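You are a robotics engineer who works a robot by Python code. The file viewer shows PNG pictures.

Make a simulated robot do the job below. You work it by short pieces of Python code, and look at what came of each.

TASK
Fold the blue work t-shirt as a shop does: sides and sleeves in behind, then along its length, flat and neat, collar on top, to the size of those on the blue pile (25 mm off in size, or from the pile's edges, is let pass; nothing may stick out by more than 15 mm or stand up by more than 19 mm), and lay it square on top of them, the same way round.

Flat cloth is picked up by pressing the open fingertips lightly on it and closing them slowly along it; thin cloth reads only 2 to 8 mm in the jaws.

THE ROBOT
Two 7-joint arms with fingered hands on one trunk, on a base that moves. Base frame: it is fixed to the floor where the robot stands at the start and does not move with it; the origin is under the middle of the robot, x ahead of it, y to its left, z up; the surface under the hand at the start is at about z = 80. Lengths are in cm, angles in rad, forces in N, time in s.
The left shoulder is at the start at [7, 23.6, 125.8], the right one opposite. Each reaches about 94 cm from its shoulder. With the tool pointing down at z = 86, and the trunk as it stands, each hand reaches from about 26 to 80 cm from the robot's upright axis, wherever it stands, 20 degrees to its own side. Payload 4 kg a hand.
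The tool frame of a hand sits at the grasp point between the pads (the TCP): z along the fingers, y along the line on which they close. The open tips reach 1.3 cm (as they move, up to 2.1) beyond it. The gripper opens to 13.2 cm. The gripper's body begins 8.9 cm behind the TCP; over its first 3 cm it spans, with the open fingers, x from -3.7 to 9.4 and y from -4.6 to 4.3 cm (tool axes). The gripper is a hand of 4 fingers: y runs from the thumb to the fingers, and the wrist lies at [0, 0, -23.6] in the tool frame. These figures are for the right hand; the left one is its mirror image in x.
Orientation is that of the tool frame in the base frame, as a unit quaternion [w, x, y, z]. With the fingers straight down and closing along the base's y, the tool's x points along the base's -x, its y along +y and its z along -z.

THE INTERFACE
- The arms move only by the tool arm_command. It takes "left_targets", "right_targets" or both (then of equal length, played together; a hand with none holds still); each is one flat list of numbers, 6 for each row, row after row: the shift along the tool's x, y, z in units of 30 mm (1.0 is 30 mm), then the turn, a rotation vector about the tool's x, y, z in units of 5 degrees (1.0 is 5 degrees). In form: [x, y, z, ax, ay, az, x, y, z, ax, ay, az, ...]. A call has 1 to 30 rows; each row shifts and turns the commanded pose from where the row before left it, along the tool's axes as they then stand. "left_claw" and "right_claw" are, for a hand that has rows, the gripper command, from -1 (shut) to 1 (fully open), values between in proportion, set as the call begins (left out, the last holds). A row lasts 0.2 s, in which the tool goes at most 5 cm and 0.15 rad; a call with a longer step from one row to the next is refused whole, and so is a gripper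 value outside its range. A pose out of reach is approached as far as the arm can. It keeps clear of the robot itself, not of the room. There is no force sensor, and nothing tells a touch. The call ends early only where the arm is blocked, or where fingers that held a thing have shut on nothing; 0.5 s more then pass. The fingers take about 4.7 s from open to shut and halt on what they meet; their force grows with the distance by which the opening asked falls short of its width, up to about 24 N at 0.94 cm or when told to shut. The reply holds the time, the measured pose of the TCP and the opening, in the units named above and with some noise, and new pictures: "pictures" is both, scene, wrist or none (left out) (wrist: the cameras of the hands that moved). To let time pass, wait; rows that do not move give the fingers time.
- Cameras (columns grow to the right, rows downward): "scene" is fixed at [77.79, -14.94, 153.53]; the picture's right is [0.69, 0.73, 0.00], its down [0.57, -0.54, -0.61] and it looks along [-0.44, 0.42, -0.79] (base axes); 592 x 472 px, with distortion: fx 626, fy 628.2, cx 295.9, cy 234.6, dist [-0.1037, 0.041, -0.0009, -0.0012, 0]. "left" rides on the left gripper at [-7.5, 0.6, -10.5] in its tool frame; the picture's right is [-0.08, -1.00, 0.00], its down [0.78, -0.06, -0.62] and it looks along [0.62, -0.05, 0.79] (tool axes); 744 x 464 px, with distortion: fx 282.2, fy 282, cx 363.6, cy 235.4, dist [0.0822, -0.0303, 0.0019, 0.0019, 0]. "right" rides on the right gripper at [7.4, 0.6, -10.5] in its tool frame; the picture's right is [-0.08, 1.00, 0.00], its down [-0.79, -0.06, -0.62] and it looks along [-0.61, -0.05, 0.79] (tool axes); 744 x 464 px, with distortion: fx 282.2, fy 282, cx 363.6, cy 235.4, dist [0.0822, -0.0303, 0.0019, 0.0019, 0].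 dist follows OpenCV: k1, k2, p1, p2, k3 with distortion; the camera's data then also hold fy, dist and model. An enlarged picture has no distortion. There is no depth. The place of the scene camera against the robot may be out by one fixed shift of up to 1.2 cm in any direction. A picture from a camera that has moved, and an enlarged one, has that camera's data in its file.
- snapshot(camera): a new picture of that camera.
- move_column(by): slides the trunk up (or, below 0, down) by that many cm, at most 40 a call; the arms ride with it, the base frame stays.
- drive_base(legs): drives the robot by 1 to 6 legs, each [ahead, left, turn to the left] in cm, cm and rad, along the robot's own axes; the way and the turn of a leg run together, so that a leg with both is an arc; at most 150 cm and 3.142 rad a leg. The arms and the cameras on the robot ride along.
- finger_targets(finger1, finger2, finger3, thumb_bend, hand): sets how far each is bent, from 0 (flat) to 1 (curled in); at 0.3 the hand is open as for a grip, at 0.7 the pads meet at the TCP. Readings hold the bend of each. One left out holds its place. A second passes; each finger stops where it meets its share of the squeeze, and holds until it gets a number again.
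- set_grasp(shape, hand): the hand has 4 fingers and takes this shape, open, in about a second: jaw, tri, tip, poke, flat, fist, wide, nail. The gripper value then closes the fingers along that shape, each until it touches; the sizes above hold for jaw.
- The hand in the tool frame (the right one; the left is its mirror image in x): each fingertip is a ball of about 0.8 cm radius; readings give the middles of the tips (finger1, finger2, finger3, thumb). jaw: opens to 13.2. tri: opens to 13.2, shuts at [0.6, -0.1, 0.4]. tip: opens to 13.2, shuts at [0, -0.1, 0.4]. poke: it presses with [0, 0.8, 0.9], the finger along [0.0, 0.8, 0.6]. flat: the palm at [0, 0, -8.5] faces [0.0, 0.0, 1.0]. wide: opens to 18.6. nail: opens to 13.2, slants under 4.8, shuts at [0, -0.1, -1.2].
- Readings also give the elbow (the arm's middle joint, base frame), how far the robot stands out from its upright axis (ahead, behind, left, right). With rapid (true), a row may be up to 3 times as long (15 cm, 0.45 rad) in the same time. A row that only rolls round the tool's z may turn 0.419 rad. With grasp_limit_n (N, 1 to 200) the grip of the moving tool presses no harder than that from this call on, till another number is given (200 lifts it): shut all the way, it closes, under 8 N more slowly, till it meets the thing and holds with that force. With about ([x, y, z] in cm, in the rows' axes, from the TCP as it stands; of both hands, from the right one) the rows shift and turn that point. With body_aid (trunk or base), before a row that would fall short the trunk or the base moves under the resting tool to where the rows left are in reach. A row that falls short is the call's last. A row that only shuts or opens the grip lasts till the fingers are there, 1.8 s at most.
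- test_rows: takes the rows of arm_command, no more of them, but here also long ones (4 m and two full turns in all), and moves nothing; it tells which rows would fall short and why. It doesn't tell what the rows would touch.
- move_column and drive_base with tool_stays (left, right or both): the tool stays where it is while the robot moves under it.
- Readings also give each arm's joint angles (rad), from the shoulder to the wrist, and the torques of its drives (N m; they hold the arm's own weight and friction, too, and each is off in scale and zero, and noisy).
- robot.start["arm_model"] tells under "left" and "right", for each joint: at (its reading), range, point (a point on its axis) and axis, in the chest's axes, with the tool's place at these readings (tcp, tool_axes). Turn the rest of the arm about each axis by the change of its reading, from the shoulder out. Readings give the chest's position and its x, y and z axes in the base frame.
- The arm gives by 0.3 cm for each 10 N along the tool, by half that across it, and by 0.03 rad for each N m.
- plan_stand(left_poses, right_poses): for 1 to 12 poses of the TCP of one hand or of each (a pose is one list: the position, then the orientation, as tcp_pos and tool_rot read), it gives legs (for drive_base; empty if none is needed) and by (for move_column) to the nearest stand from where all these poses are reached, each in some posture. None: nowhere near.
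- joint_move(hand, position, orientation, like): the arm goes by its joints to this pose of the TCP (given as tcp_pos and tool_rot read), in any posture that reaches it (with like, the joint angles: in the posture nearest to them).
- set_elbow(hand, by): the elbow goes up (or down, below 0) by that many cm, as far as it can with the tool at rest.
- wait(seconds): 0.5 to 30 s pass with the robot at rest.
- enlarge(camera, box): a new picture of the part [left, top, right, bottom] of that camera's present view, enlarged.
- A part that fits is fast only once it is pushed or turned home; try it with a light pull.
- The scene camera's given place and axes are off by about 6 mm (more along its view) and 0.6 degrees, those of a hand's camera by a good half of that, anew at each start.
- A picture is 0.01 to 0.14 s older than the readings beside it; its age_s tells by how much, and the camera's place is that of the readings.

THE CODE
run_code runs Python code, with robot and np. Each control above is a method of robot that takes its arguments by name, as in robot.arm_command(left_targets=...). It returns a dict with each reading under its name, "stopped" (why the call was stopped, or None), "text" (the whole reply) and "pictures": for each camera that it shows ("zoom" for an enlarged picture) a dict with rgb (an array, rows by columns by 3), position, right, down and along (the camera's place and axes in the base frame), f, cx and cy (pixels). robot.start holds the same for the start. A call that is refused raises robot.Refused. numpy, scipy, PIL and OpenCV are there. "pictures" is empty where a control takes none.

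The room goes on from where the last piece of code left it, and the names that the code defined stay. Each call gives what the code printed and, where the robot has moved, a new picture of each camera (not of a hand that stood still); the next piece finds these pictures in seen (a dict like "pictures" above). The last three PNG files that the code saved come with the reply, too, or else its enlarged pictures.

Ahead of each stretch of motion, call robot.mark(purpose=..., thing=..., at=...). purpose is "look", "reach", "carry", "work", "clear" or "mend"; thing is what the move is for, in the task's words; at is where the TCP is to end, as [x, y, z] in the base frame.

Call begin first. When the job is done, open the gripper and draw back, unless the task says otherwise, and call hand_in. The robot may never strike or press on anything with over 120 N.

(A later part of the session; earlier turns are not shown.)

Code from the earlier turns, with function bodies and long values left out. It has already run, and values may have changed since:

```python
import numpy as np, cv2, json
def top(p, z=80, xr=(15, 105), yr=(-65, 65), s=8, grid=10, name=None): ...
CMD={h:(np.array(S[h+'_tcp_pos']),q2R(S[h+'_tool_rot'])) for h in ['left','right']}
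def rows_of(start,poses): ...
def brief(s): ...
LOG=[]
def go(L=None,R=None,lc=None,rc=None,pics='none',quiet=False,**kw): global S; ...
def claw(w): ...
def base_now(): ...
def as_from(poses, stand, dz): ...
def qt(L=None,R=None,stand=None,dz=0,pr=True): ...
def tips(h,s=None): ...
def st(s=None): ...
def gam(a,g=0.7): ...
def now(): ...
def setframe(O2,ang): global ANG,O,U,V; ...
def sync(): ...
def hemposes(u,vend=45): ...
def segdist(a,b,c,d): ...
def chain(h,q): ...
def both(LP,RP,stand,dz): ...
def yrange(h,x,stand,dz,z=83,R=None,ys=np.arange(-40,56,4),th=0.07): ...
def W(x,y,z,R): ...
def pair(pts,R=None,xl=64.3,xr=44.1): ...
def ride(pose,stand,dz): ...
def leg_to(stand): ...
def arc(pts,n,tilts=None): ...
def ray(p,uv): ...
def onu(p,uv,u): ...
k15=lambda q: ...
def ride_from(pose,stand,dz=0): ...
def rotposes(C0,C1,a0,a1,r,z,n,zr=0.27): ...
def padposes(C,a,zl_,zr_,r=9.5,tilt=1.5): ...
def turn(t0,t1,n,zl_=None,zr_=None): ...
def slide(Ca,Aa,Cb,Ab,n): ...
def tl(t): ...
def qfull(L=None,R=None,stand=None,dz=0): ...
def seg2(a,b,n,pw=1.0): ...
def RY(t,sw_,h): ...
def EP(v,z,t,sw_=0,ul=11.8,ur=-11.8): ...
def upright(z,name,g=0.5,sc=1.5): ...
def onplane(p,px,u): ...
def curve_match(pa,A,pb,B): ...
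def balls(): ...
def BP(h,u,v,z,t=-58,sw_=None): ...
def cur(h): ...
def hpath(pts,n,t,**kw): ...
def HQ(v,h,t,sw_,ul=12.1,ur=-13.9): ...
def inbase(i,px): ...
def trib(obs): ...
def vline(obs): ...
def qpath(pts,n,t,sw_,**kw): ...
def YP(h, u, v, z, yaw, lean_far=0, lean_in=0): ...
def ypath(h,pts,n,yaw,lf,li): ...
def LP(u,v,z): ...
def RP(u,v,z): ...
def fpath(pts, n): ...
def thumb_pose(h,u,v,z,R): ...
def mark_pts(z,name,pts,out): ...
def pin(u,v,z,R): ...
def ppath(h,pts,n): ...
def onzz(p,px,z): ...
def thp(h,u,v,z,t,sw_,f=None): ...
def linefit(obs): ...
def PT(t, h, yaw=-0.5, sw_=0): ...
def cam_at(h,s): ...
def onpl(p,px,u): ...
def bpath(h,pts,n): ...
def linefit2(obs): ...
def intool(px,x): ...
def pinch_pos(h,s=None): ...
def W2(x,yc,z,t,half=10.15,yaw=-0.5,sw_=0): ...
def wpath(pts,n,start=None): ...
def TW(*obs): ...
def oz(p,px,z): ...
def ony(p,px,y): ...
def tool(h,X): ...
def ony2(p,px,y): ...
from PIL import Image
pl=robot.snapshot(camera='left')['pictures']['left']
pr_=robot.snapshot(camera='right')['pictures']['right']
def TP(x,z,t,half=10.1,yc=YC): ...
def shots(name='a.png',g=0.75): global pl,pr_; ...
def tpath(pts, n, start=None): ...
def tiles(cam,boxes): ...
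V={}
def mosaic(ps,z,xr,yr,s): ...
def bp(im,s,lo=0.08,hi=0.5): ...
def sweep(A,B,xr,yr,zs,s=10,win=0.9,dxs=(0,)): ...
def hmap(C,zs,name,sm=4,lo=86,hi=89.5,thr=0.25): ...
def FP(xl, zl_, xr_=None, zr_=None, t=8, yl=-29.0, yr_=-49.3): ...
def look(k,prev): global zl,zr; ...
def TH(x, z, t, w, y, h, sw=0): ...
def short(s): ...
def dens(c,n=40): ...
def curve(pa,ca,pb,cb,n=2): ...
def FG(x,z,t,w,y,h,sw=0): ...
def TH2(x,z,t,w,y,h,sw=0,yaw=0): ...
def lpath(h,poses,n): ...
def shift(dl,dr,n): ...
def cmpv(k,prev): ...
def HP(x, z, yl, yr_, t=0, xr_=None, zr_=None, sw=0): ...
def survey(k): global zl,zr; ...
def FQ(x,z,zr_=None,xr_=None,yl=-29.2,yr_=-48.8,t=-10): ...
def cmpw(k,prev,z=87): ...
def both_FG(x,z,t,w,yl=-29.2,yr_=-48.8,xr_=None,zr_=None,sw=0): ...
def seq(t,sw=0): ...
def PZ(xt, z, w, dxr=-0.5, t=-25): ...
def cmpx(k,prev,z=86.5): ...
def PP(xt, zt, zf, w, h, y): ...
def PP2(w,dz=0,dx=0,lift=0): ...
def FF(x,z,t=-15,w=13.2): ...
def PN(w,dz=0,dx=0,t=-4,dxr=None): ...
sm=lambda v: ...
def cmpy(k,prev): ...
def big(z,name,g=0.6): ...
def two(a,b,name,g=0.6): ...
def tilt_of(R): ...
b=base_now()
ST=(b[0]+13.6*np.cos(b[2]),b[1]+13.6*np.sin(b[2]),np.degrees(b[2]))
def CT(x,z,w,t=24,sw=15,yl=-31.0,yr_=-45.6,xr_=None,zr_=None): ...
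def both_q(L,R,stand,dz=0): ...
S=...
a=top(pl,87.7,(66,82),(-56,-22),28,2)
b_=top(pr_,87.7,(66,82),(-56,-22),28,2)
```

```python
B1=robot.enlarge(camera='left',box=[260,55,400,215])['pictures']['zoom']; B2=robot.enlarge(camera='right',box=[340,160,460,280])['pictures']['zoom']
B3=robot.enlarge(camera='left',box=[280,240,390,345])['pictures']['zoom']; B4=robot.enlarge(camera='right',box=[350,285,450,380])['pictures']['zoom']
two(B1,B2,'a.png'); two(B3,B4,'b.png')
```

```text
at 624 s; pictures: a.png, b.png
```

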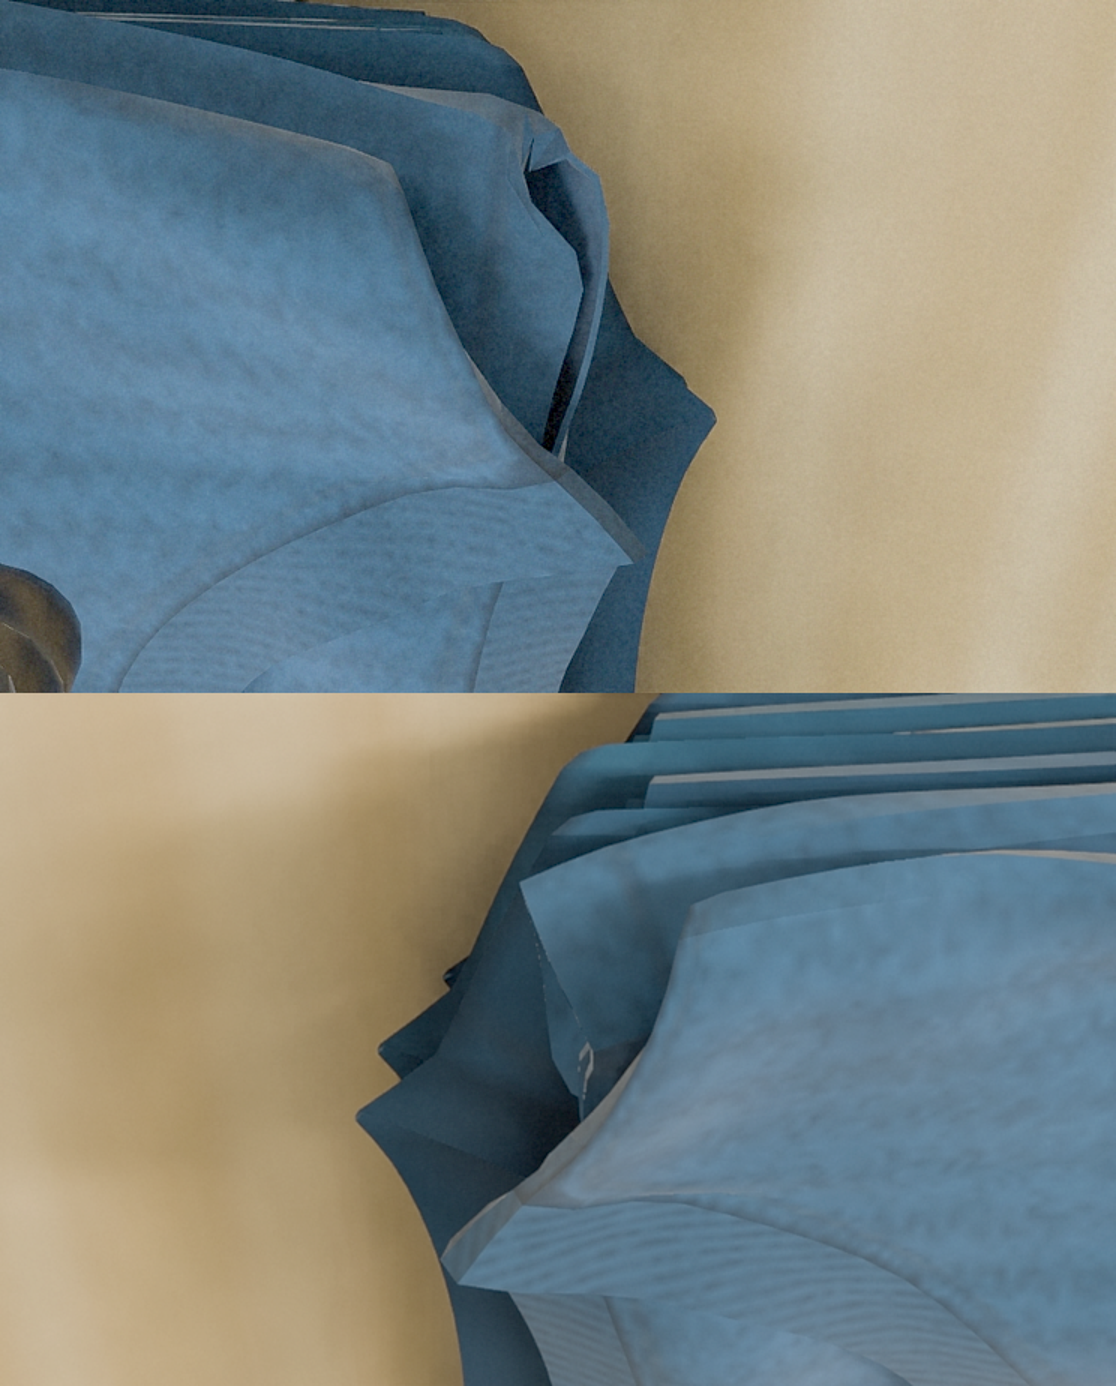

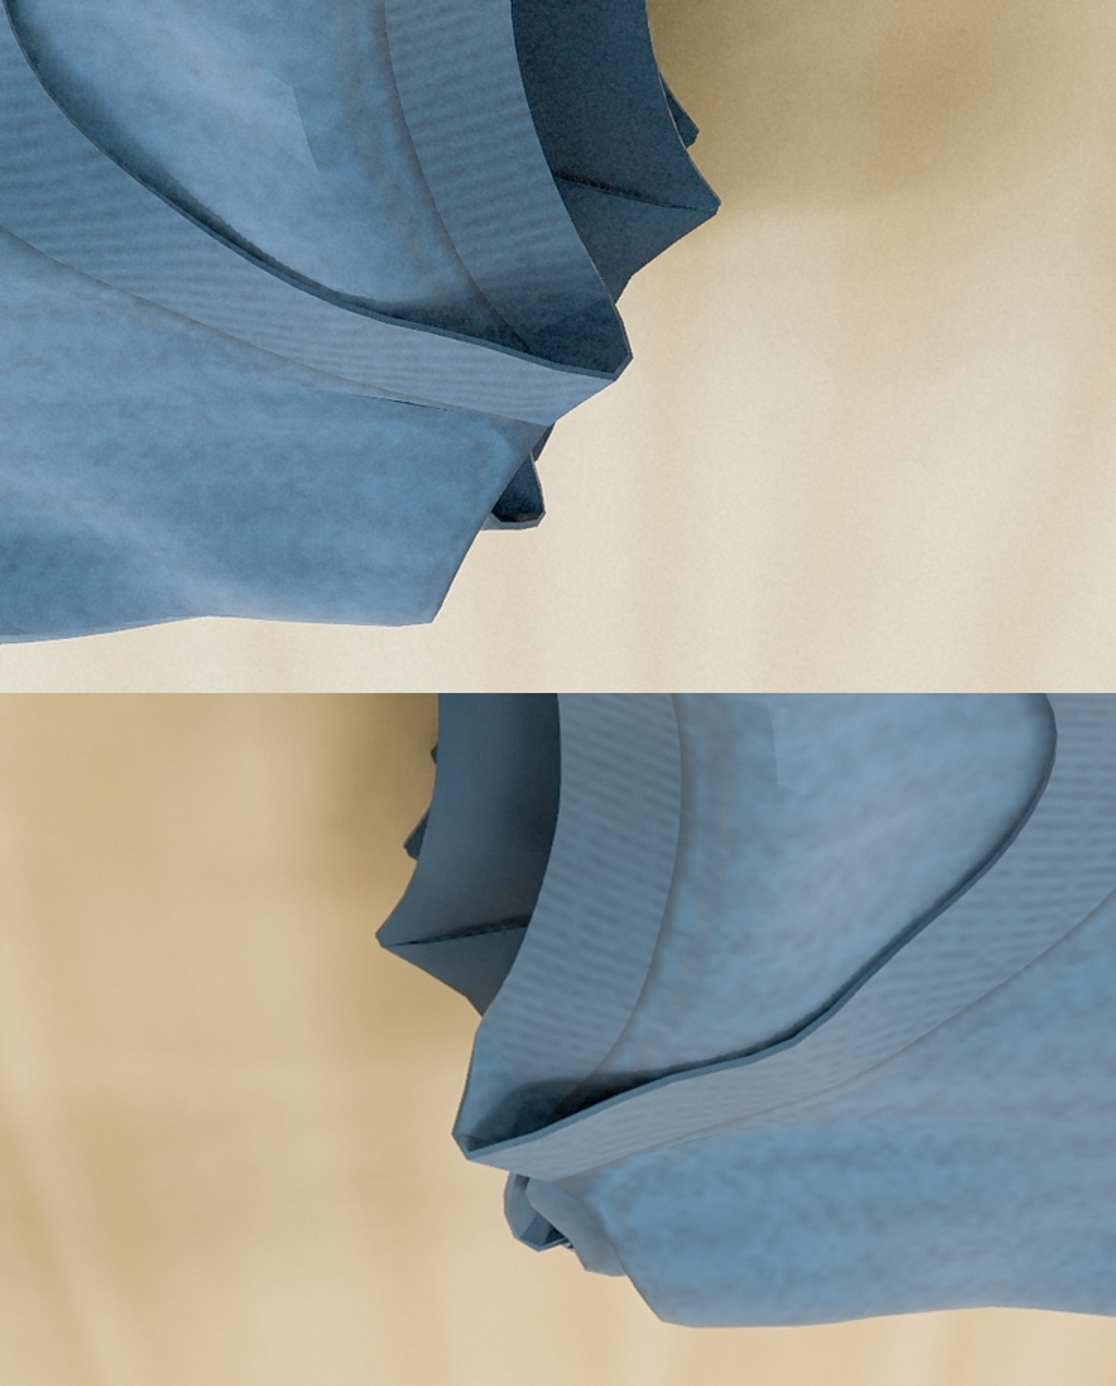

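```python
print('L tip',TW((B1,(640,560)),(B4,(460,453))))
print('R tip',TW((B2,(450,578)),(B3,(624,368))))
print('L band base',TW((B1,(557,482)),(B4,(540,490))))
print('R band base',TW((B2,(523,510)),(B3,(553,424))))
print('pile L tip',TW((B1,(716,420)),(B4,(377,245))),'pile R tip',TW((B2,(357,423)),(B3,(719,207))))
print('L sh',TW((B1,(388,168)),(B4,(662,628))),'R sh',TW((B2,(694,210)),(B3,(432,621))))
print('L hem',TW((B1,(600,178)),(B4,(540,557))),'R hem',TW((B2,(520,189)),(B3,(538,524))))
W=4.6
P1=CT(74.0,93.5,W,t=17,sw=13,yl=-31.2,yr_=-46.5); P2=CT(73.9,90.6,W,t=20,sw=16,yl=-31.5,yr_=-45.2,xr_=74.2,zr_=90.2)
L,R=tpath([P1,P2],18); t=qt(L,R,pr=False); print(t[:300])
if 'every row' in t:
    go(L,R,lc=claw(W),rc=claw(W),quiet=True); st()
    for h in ['left','right']: print(tips(h))
    shots('c.png'); V['31']=dict(left=[pl],right=[pr_])
    z3=robot.enlarge(camera='left',box=[260,90,480,290])['pictures']['zoom']; z4=robot.enlarge(camera='right',box=[250,90,470,290])['pictures']['zoom']; two(z3,z4,'b.png')
```

```text
L tip (array([ 76.42, -31.29,  88.58]), array([0.02, 0.02]))
R tip (array([ 76.59, -45.02,  87.72]), array([0.01, 0.01]))
L band base (array([ 75.05, -29.98,  88.48]), array([0.06, 0.06]))
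R band base (array([ 75.4 , -46.49,  87.7 ]), array([0.05, 0.05]))
pile L tip (array([ 77.94, -30.58,  83.96]), array([0.03, 0.03])) pile R tip (array([ 78.32, -45.3 ,  83.74]), array([0.03, 0.03]))
L sh (array([ 72.77, -25.36,  88.55]), array([0.15, 0.15])) R sh (array([ 73.12, -52.06,  87.81]), array([0.2, 0.2]))
L hem (array([ 75.33, -25.58,  87.31]), array([0.24, 0.24])) R hem (array([ 75.23, -51.5 ,  86.08]), array([0.06, 0.06]))
every row is in reach
left cmd z 89.99 z 90.07 tips z [93.64 90.66 95.17 88.59] ft [ 9.88 -0.9   3.12  0.52 10.2  -1.18 -3.3   0.4 ] w 4.59 tq [31.73, -0.23, 5.59, -1.17, 0.18, 0.38, 0.0]
right cmd z 89.59 z 89.64 tips z [93.76 90.27 94.99 88.22] ft [10.35 -1.25  2.96  0.46 10.26 -1.33 -3.31  0.32] w 4.61 tq [24.65, -2.01, 3.93, -2.23, -0.31, 0.32, 0.05]
[[ 67.73 -28.89  93.64]
 [ 73.83 -31.52  90.66]
 [ 67.93 -33.16  95.17]
 [ 79.91 -31.52  88.59]]
[[ 67.77 -47.89  93.76]
 [ 74.37 -45.15  90.27]
 [ 68.33 -43.48  94.99]
 [ 80.29 -45.24  88.22]]
at 628 s; pictures: scene, right, left, c.png, b.png
```

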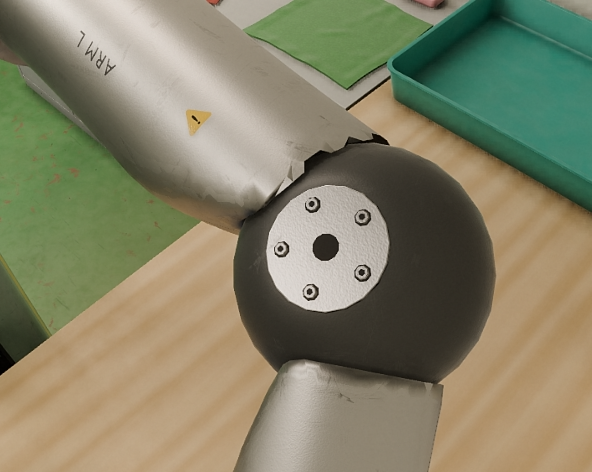

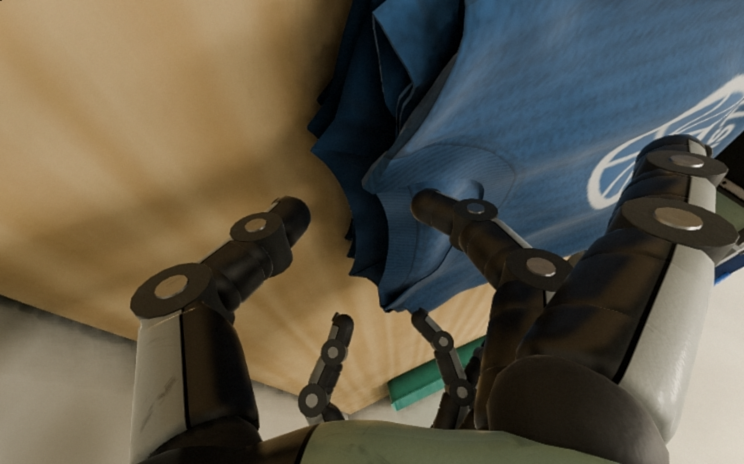

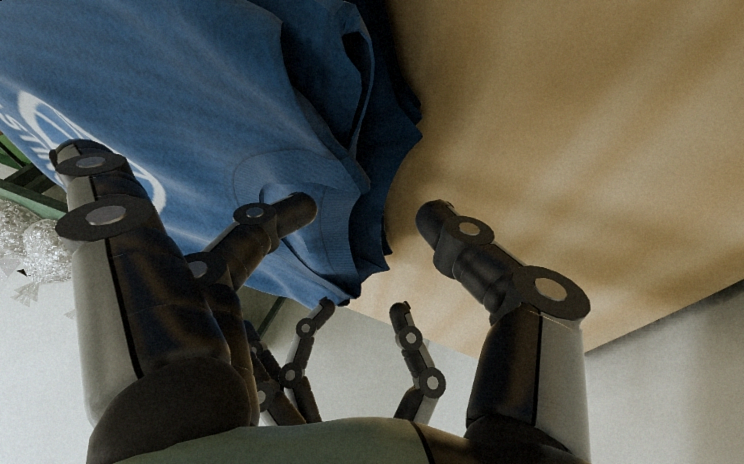

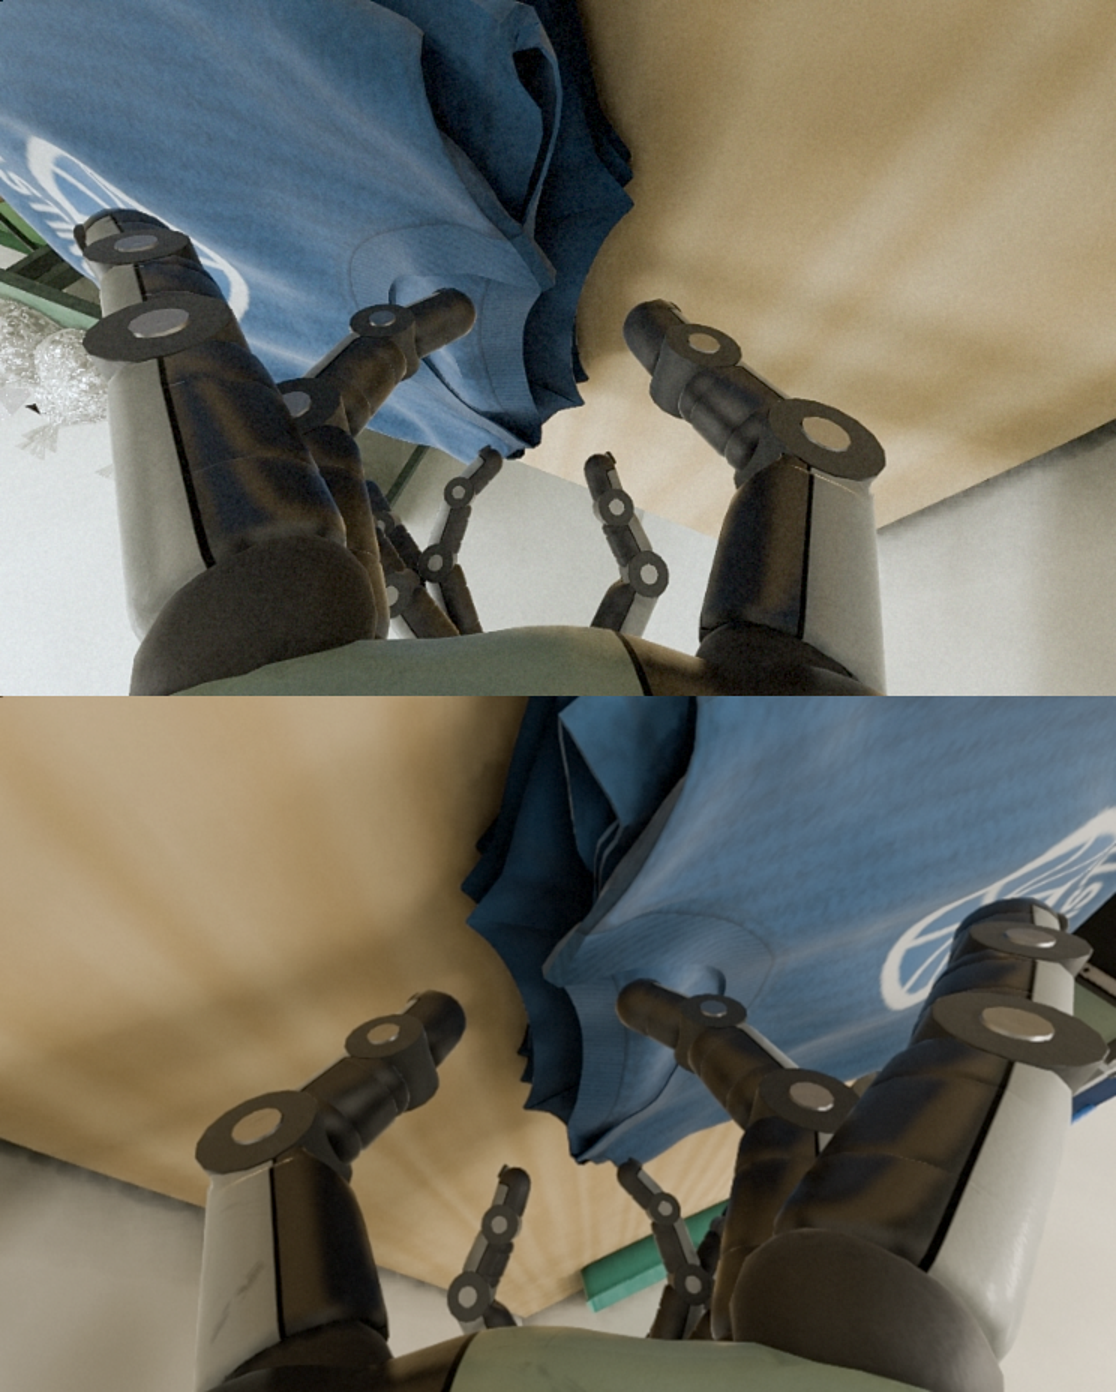

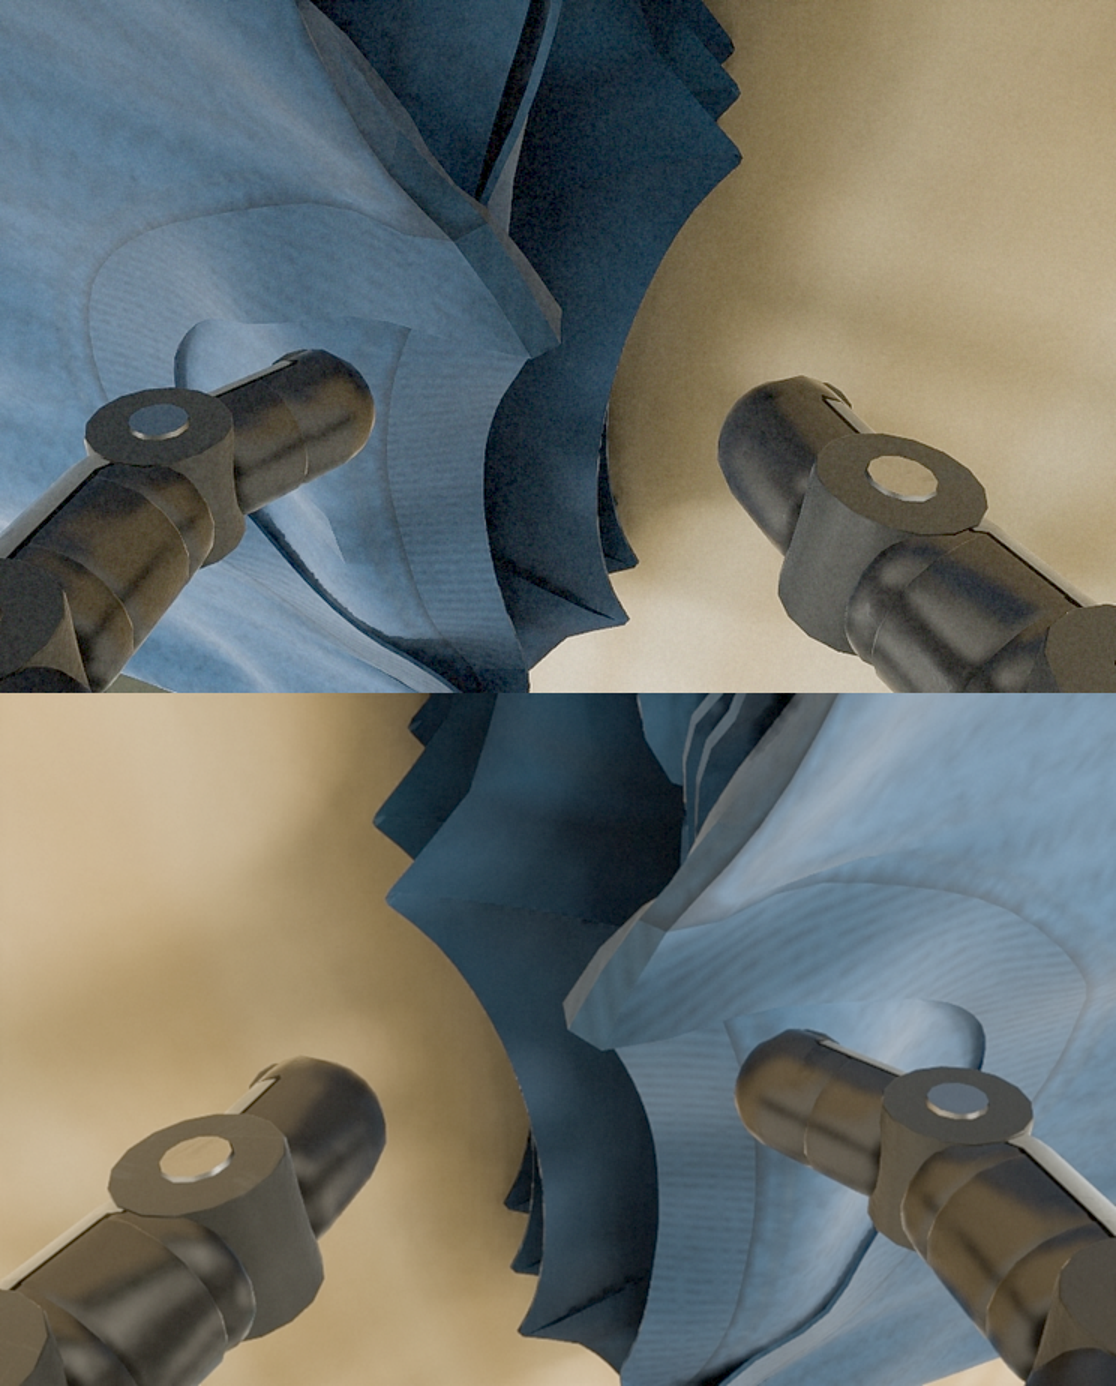

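```python
G=lambda w,dz=0: CT(74.05,88.75+dz,w,t=20,sw=16,yl=-31.1,yr_=-45.5,xr_=74.15,zr_=88.25+dz)
L,R=tpath([G(W)],5)
go(L,R,quiet=True); st()
ws=[max(0.2,W-0.56*(i+1)) for i in range(11)]
L=[G(w)[0] for w in ws]; R=[G(w)[1] for w in ws]
t=qt(L,R,pr=False); print(t[:200])
if 'every row' in t:
    go(L,R,lc=-1,rc=-1,quiet=True,grasp_limit_n=10); st()
    for h in ['left','right']: print(tips(h))
    shots('c.png'); V['32']=dict(left=[pl],right=[pr_])
    z3=robot.enlarge(camera='left',box=[270,110,470,270])['pictures']['zoom']; z4=robot.enlarge(camera='right',box=[260,110,460,270])['pictures']['zoom']; two(z3,z4,'b.png')
```

```text
left cmd z 88.14 z 88.16 tips z [91.74 88.75 93.25 86.68] ft [ 9.88 -0.9   3.12  0.52 10.2  -1.18 -3.3   0.4 ] w 4.59 tq [31.93, -0.93, 5.77, -1.15, 0.28, 0.34, 0.04]
right cmd z 87.64 z 87.70 tips z [91.82 88.33 93.05 86.28] ft [10.35 -1.25  2.96  0.46 10.26 -1.33 -3.31  0.32] w 4.61 tq [23.47, -2.67, 3.16, -2.96, -0.18, 0.42, 0.1]
every row is in reach
left cmd z 88.89 z 88.99 tips z [91.45 88.61 92.48 88.21] ft [ 8.8  -0.08  0.82  0.72  8.47 -0.02 -1.02  0.47] w 0.0 tq [30.83, -0.5, 5.71, -1.19, 0.33, 0.17, 0.0]
right cmd z 88.39 z 88.41 tips z [90.94 88.04 92.14 87.71] ft [ 8.75 -0.14  0.74  0.7   8.93 -0.08 -1.12  0.36] w 0.0 tq [23.35, -1.68, 5.17, -1.14, -0.19, 0.13, 0.07]
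[[ 66.53 -28.61  91.45]
 [ 73.98 -31.12  88.61]
 [ 67.24 -33.14  92.48]
 [ 75.79 -31.07  88.21]]
[[ 66.79 -47.91  90.94]
 [ 74.27 -45.4   88.04]
 [ 67.05 -43.42  92.14]
 [ 76.13 -45.47  87.71]]
at 635 s; pictures: scene, right, left, c.png, b.png
```

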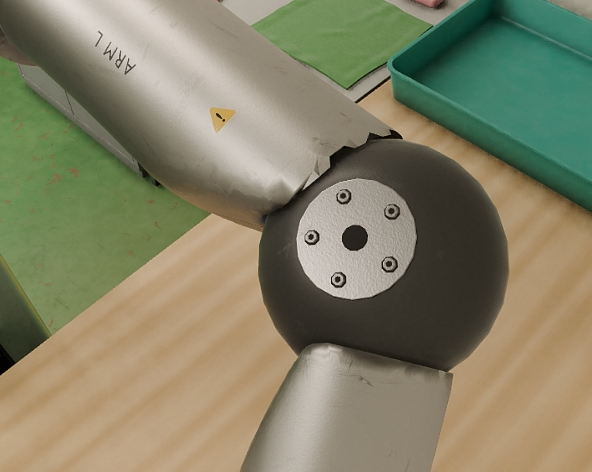

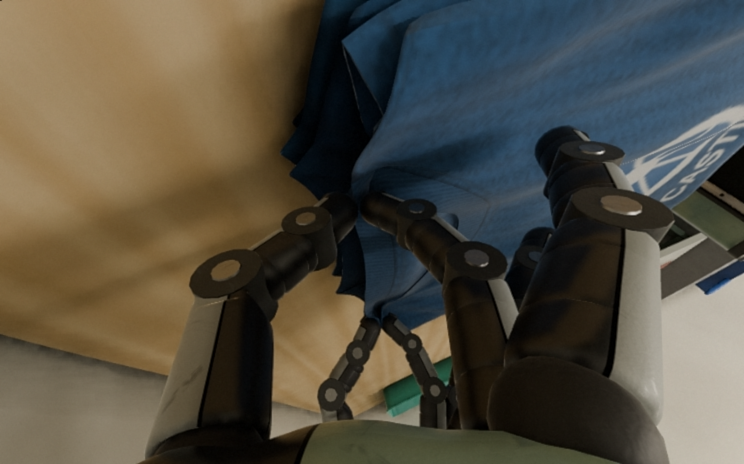

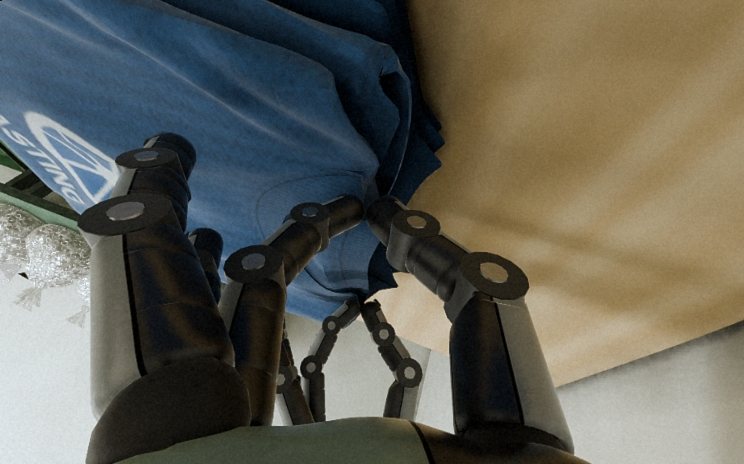

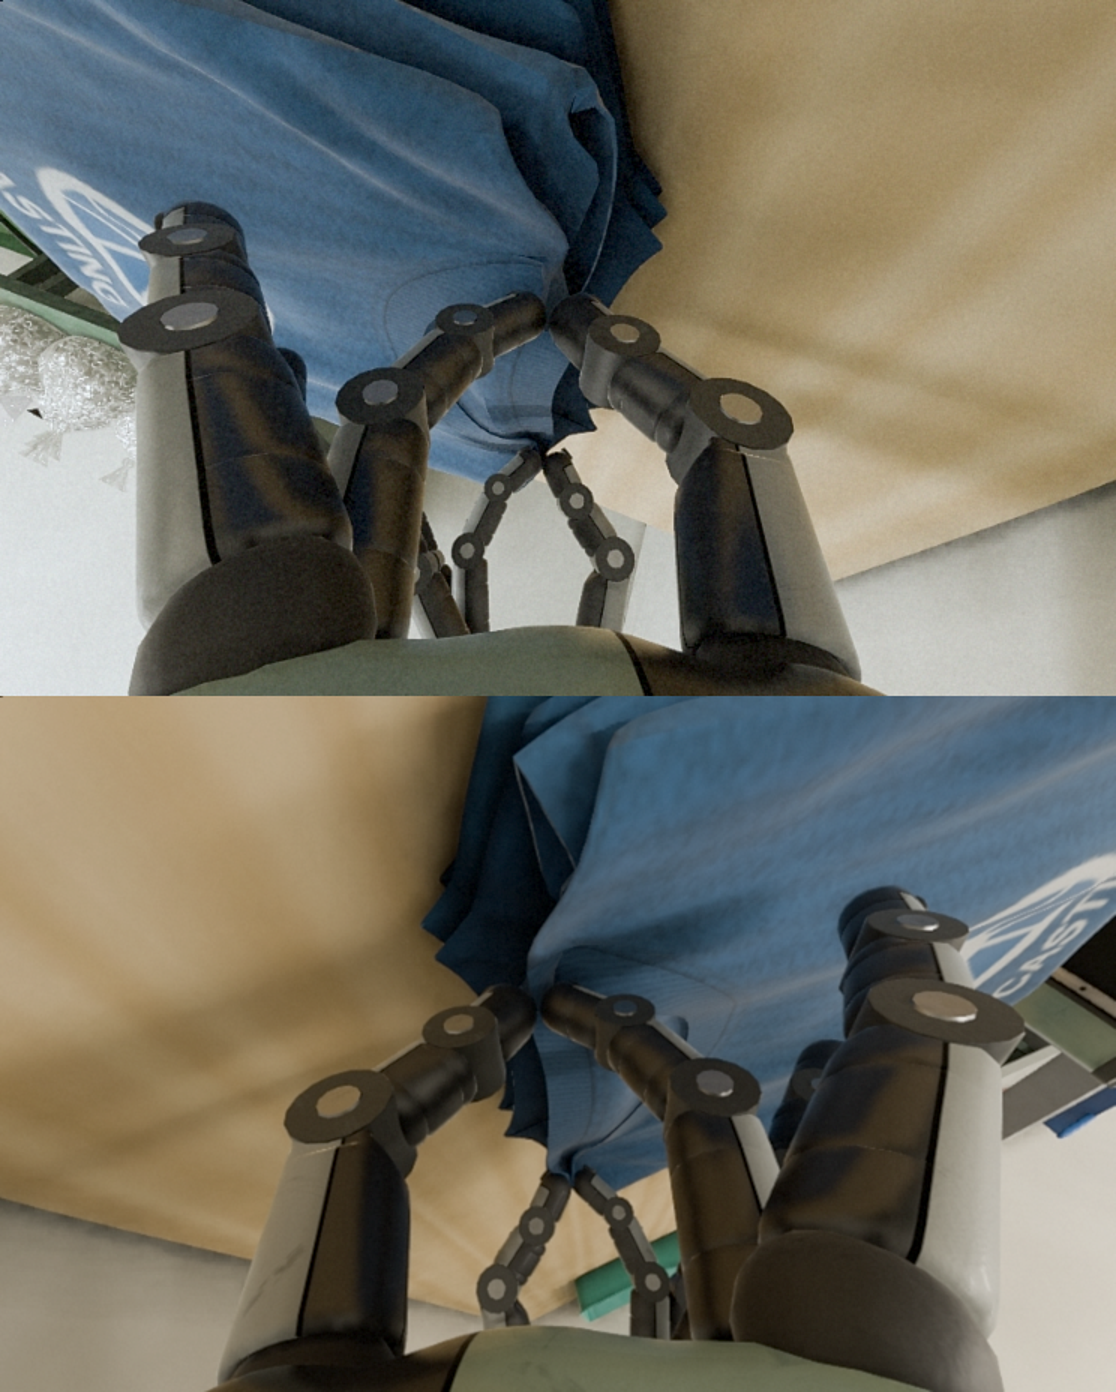

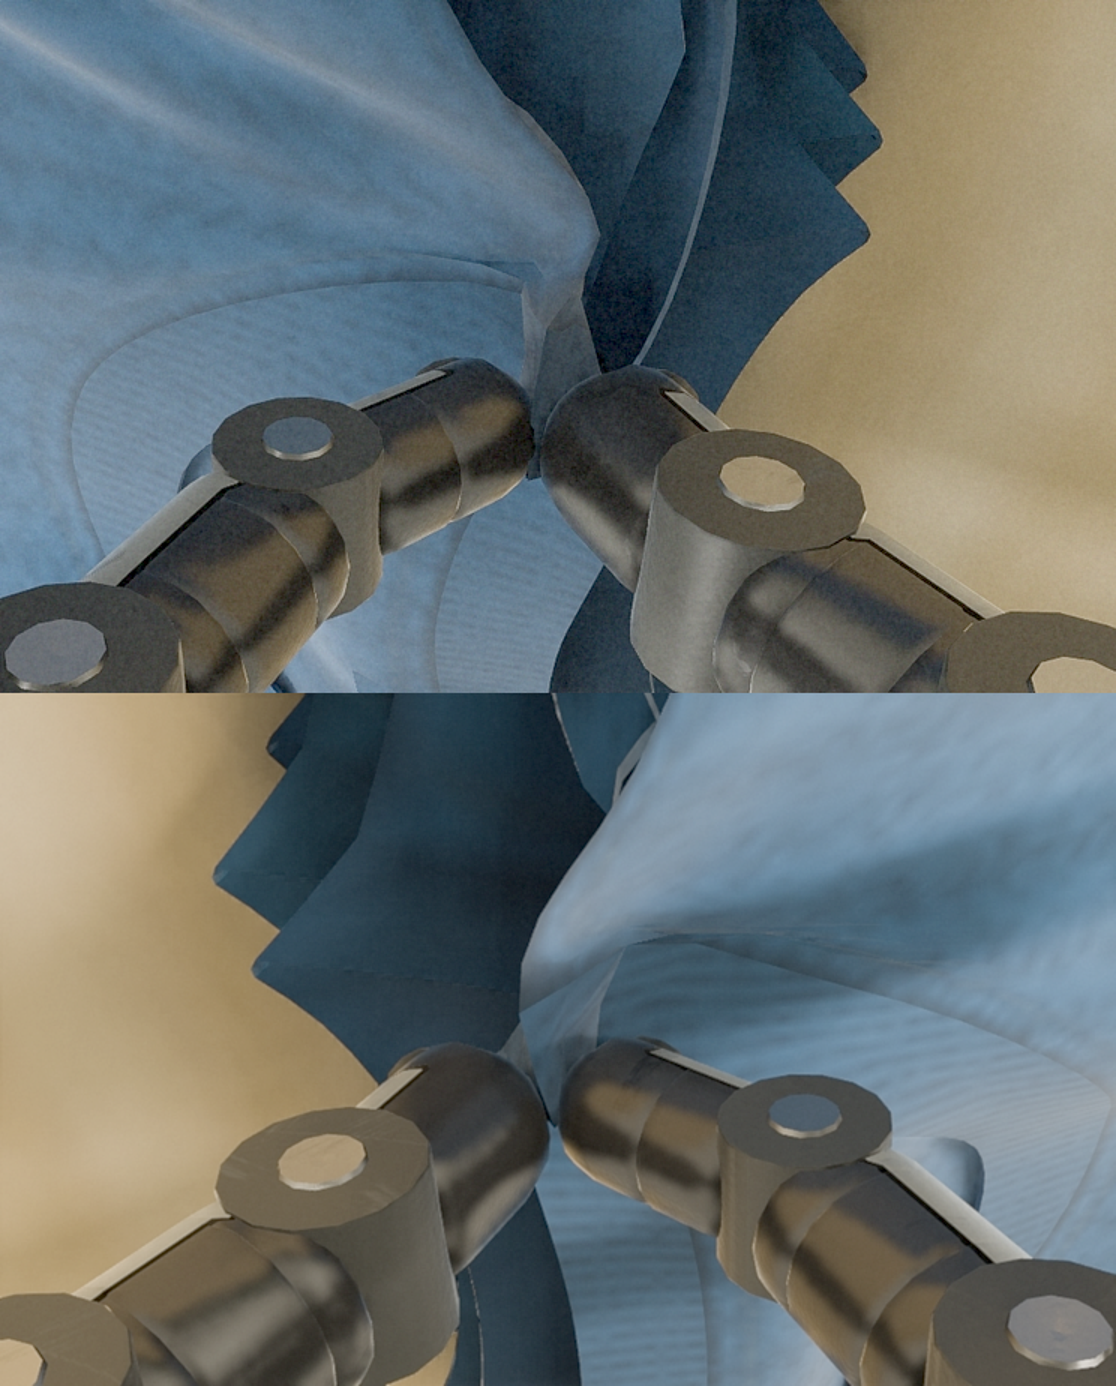

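```python
robot.mark(purpose='work',thing='blue work t-shirt (draw the top half over the hem)',at=[77.3,-38.3,89.2])
mid=[(CMD['left'][0]+np.array([0.4,0.05,0.45]),CMD['left'][1]),(CMD['right'][0]+np.array([0.35,-0.1,0.6]),CMD['right'][1])]
end=[(CMD['left'][0]+np.array([2.2,0.2,0.5]),CMD['left'][1]),(CMD['right'][0]+np.array([1.9,-0.3,0.8]),CMD['right'][1])]
L,R=tpath([mid,end],9); t=qt(L,R,pr=False); print(t[:200])
def cmpz(k,prev,z=87.7,new=True):
    if new: shots('c.png'); V[k]=dict(left=[pl],right=[pr_])
    rows=[np.hstack([top(V[kk]['left'][0],z,(68,82),(-38,-22),34,1),top(V[kk]['right'][0],z,(68,82),(-55,-39),34,1)]) for kk in [prev,k]]
    Image.fromarray(gam(np.vstack(rows),0.55)).save('a.png')
if 'every row' in t:
    go(L,R,quiet=True); st()
    for h in ['left','right']: print(tips(h))
    cmpz('33','32')
```

```text
every row is in reach
left cmd z 89.39 z 89.48 tips z [91.11 89.1  92.35 88.9 ] ft [ 7.68  0.45  0.82  0.72  7.79  0.43 -0.89  0.33] w 0.0 tq [31.72, -0.38, 5.6, -1.69, 0.22, 0.18, 0.01]
right cmd z 89.19 z 89.20 tips z [90.92 88.83 92.48 88.5 ] ft [ 7.73  0.4   0.74  0.7   8.35  0.18 -1.12  0.36] w 0.0 tq [24.6, -1.71, 3.93, -2.09, -0.28, 0.26, 0.04]
[[ 69.68 -28.61  91.11]
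 [ 76.24 -30.88  89.1 ]
 [ 70.   -33.01  92.35]
 [ 77.99 -30.9   88.9 ]]
[[ 69.45 -47.93  90.92]
 [ 76.13 -45.7   88.83]
 [ 69.36 -43.68  92.48]
 [ 77.99 -45.77  88.5 ]]
at 638 s; pictures: scene, right, left, c.png, a.png
```

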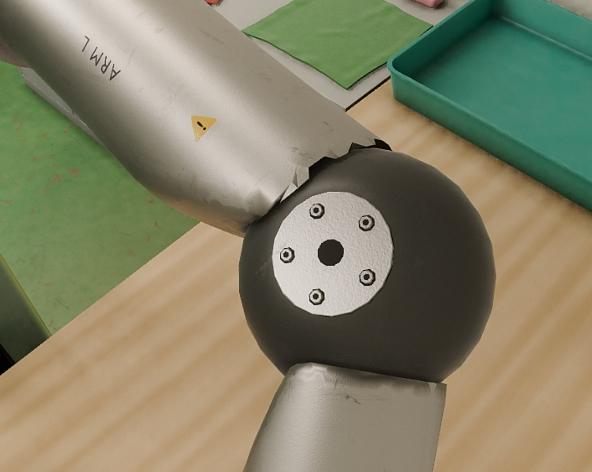

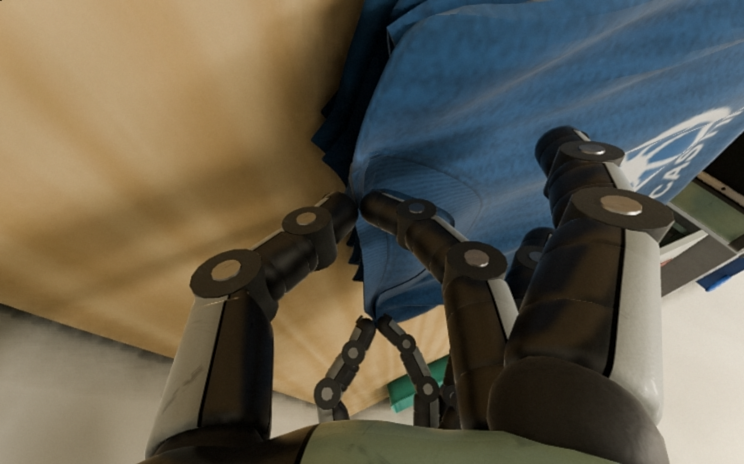

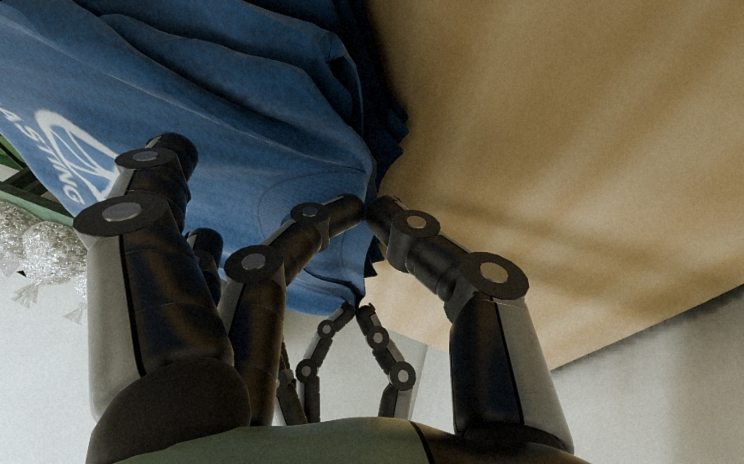

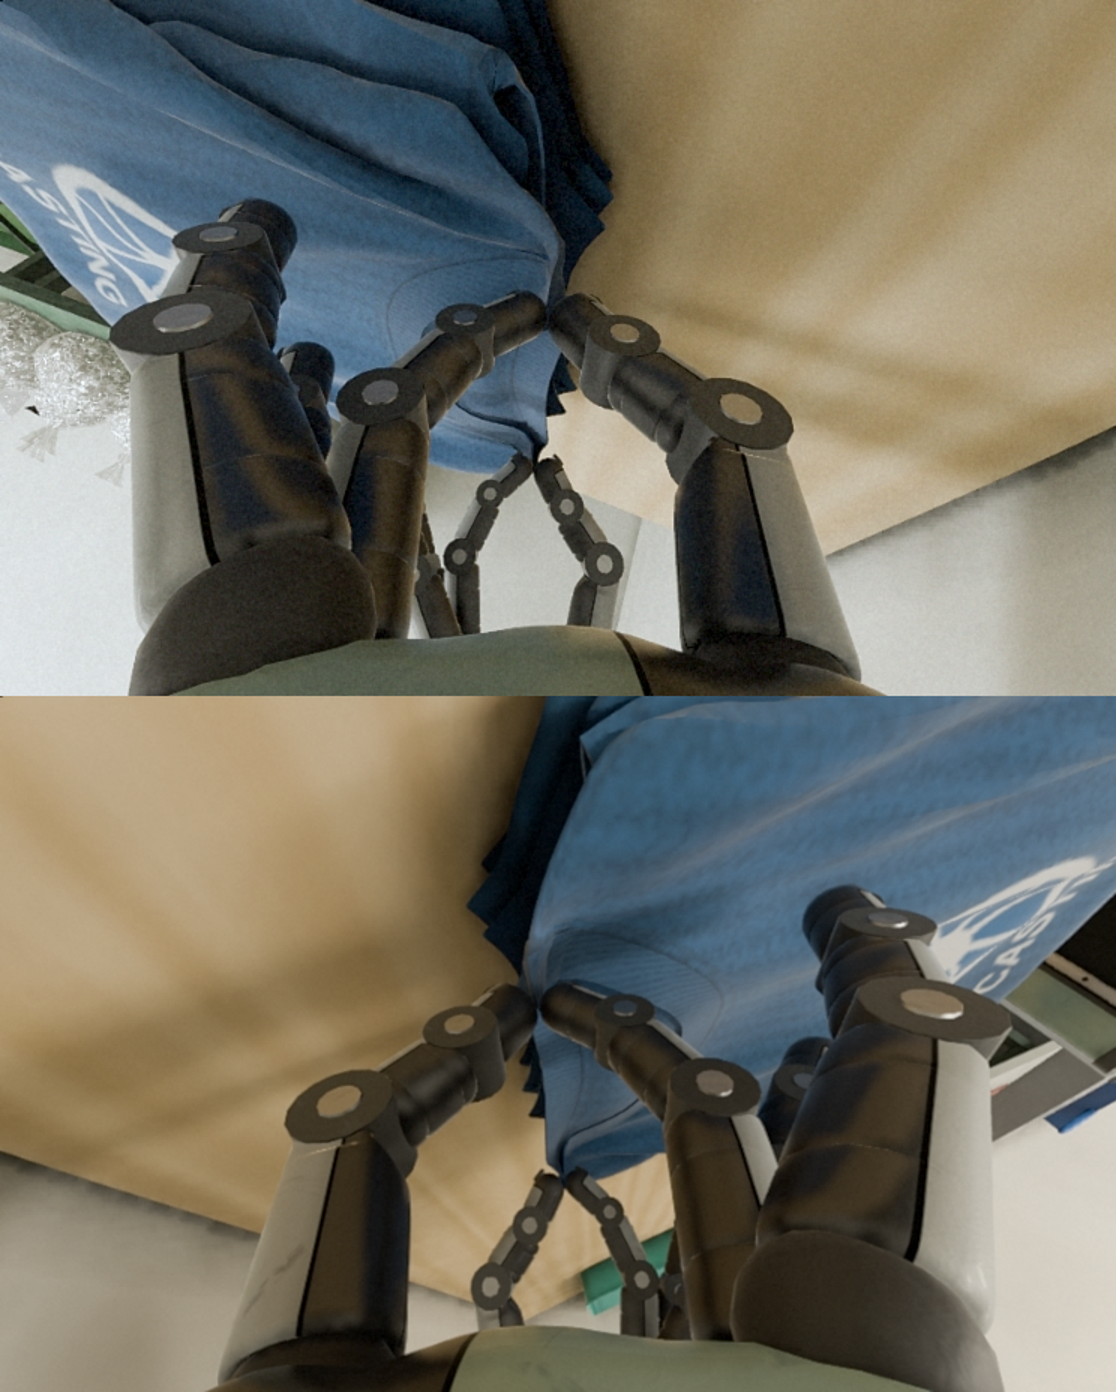

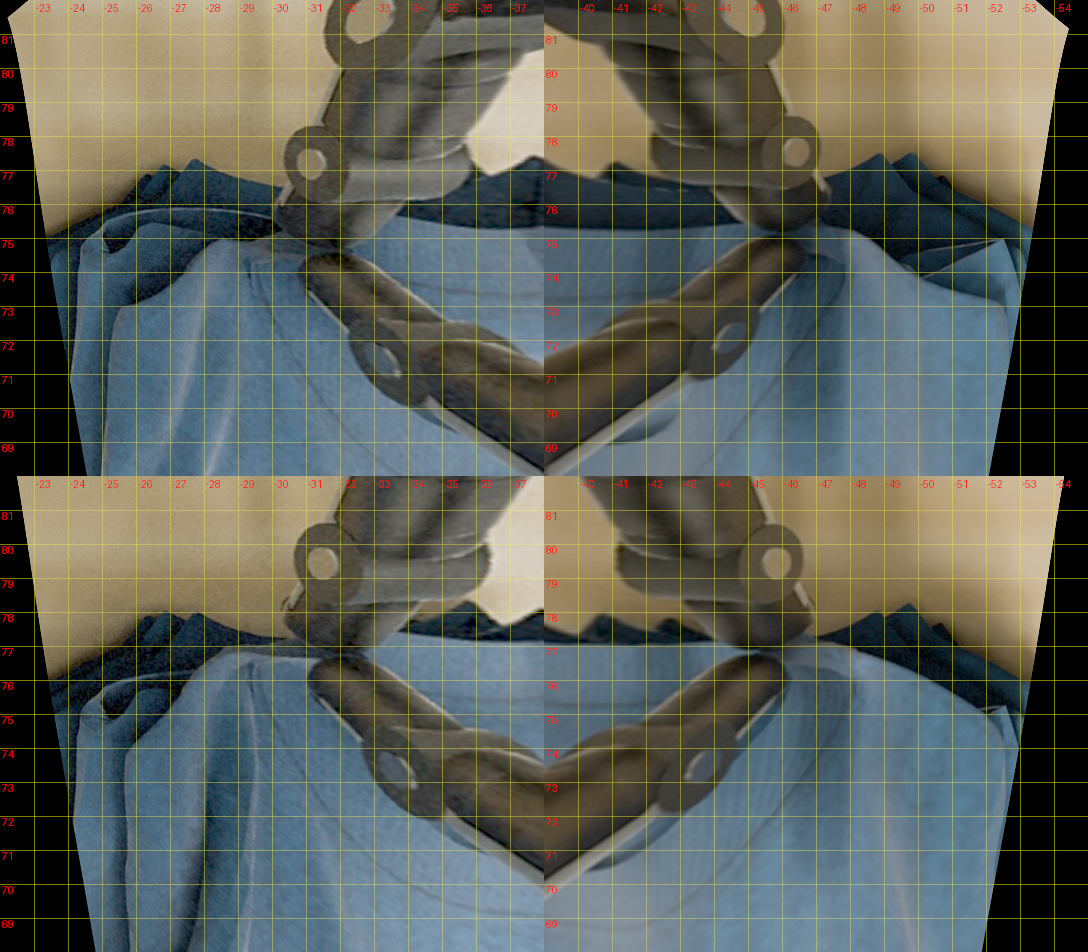

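```python
L,R=shift([0.8,0.3,0.4],[0.3,0.1,0.0],6); t=qt(L,R,pr=False); print(t[:200])
if 'every row' in t:
    go(L,R,quiet=True); st()
    for h in ['left','right']: print(tips(h))
    cmpz('34','33')
    z3=robot.enlarge(camera='left',box=[100,0,420,220])['pictures']['zoom']; z4=robot.enlarge(camera='right',box=[320,0,640,220])['pictures']['zoom']; two(z3,z4,'b.png')
```

```text
every row is in reach
left cmd z 89.79 z 89.79 tips z [91.42 89.41 92.64 89.21] ft [ 7.68  0.45  0.82  0.72  7.79  0.43 -0.89  0.33] w 0.0 tq [32.46, -0.93, 5.32, -2.29, 0.05, 0.34, 0.02]
right cmd z 89.19 z 89.24 tips z [90.96 88.87 92.52 88.54] ft [ 7.73  0.4   0.74  0.7   8.35  0.18 -1.12  0.36] w 0.0 tq [23.6, -2.53, 3.45, -2.8, -0.18, 0.36, 0.09]
[[ 70.47 -28.36  91.42]
 [ 77.04 -30.62  89.41]
 [ 70.79 -32.76  92.64]
 [ 78.79 -30.65  89.21]]
[[ 69.7  -47.87  90.96]
 [ 76.38 -45.64  88.87]
 [ 69.61 -43.62  92.52]
 [ 78.24 -45.71  88.54]]
at 642 s; pictures: scene, left, c.png, a.png, b.png
```

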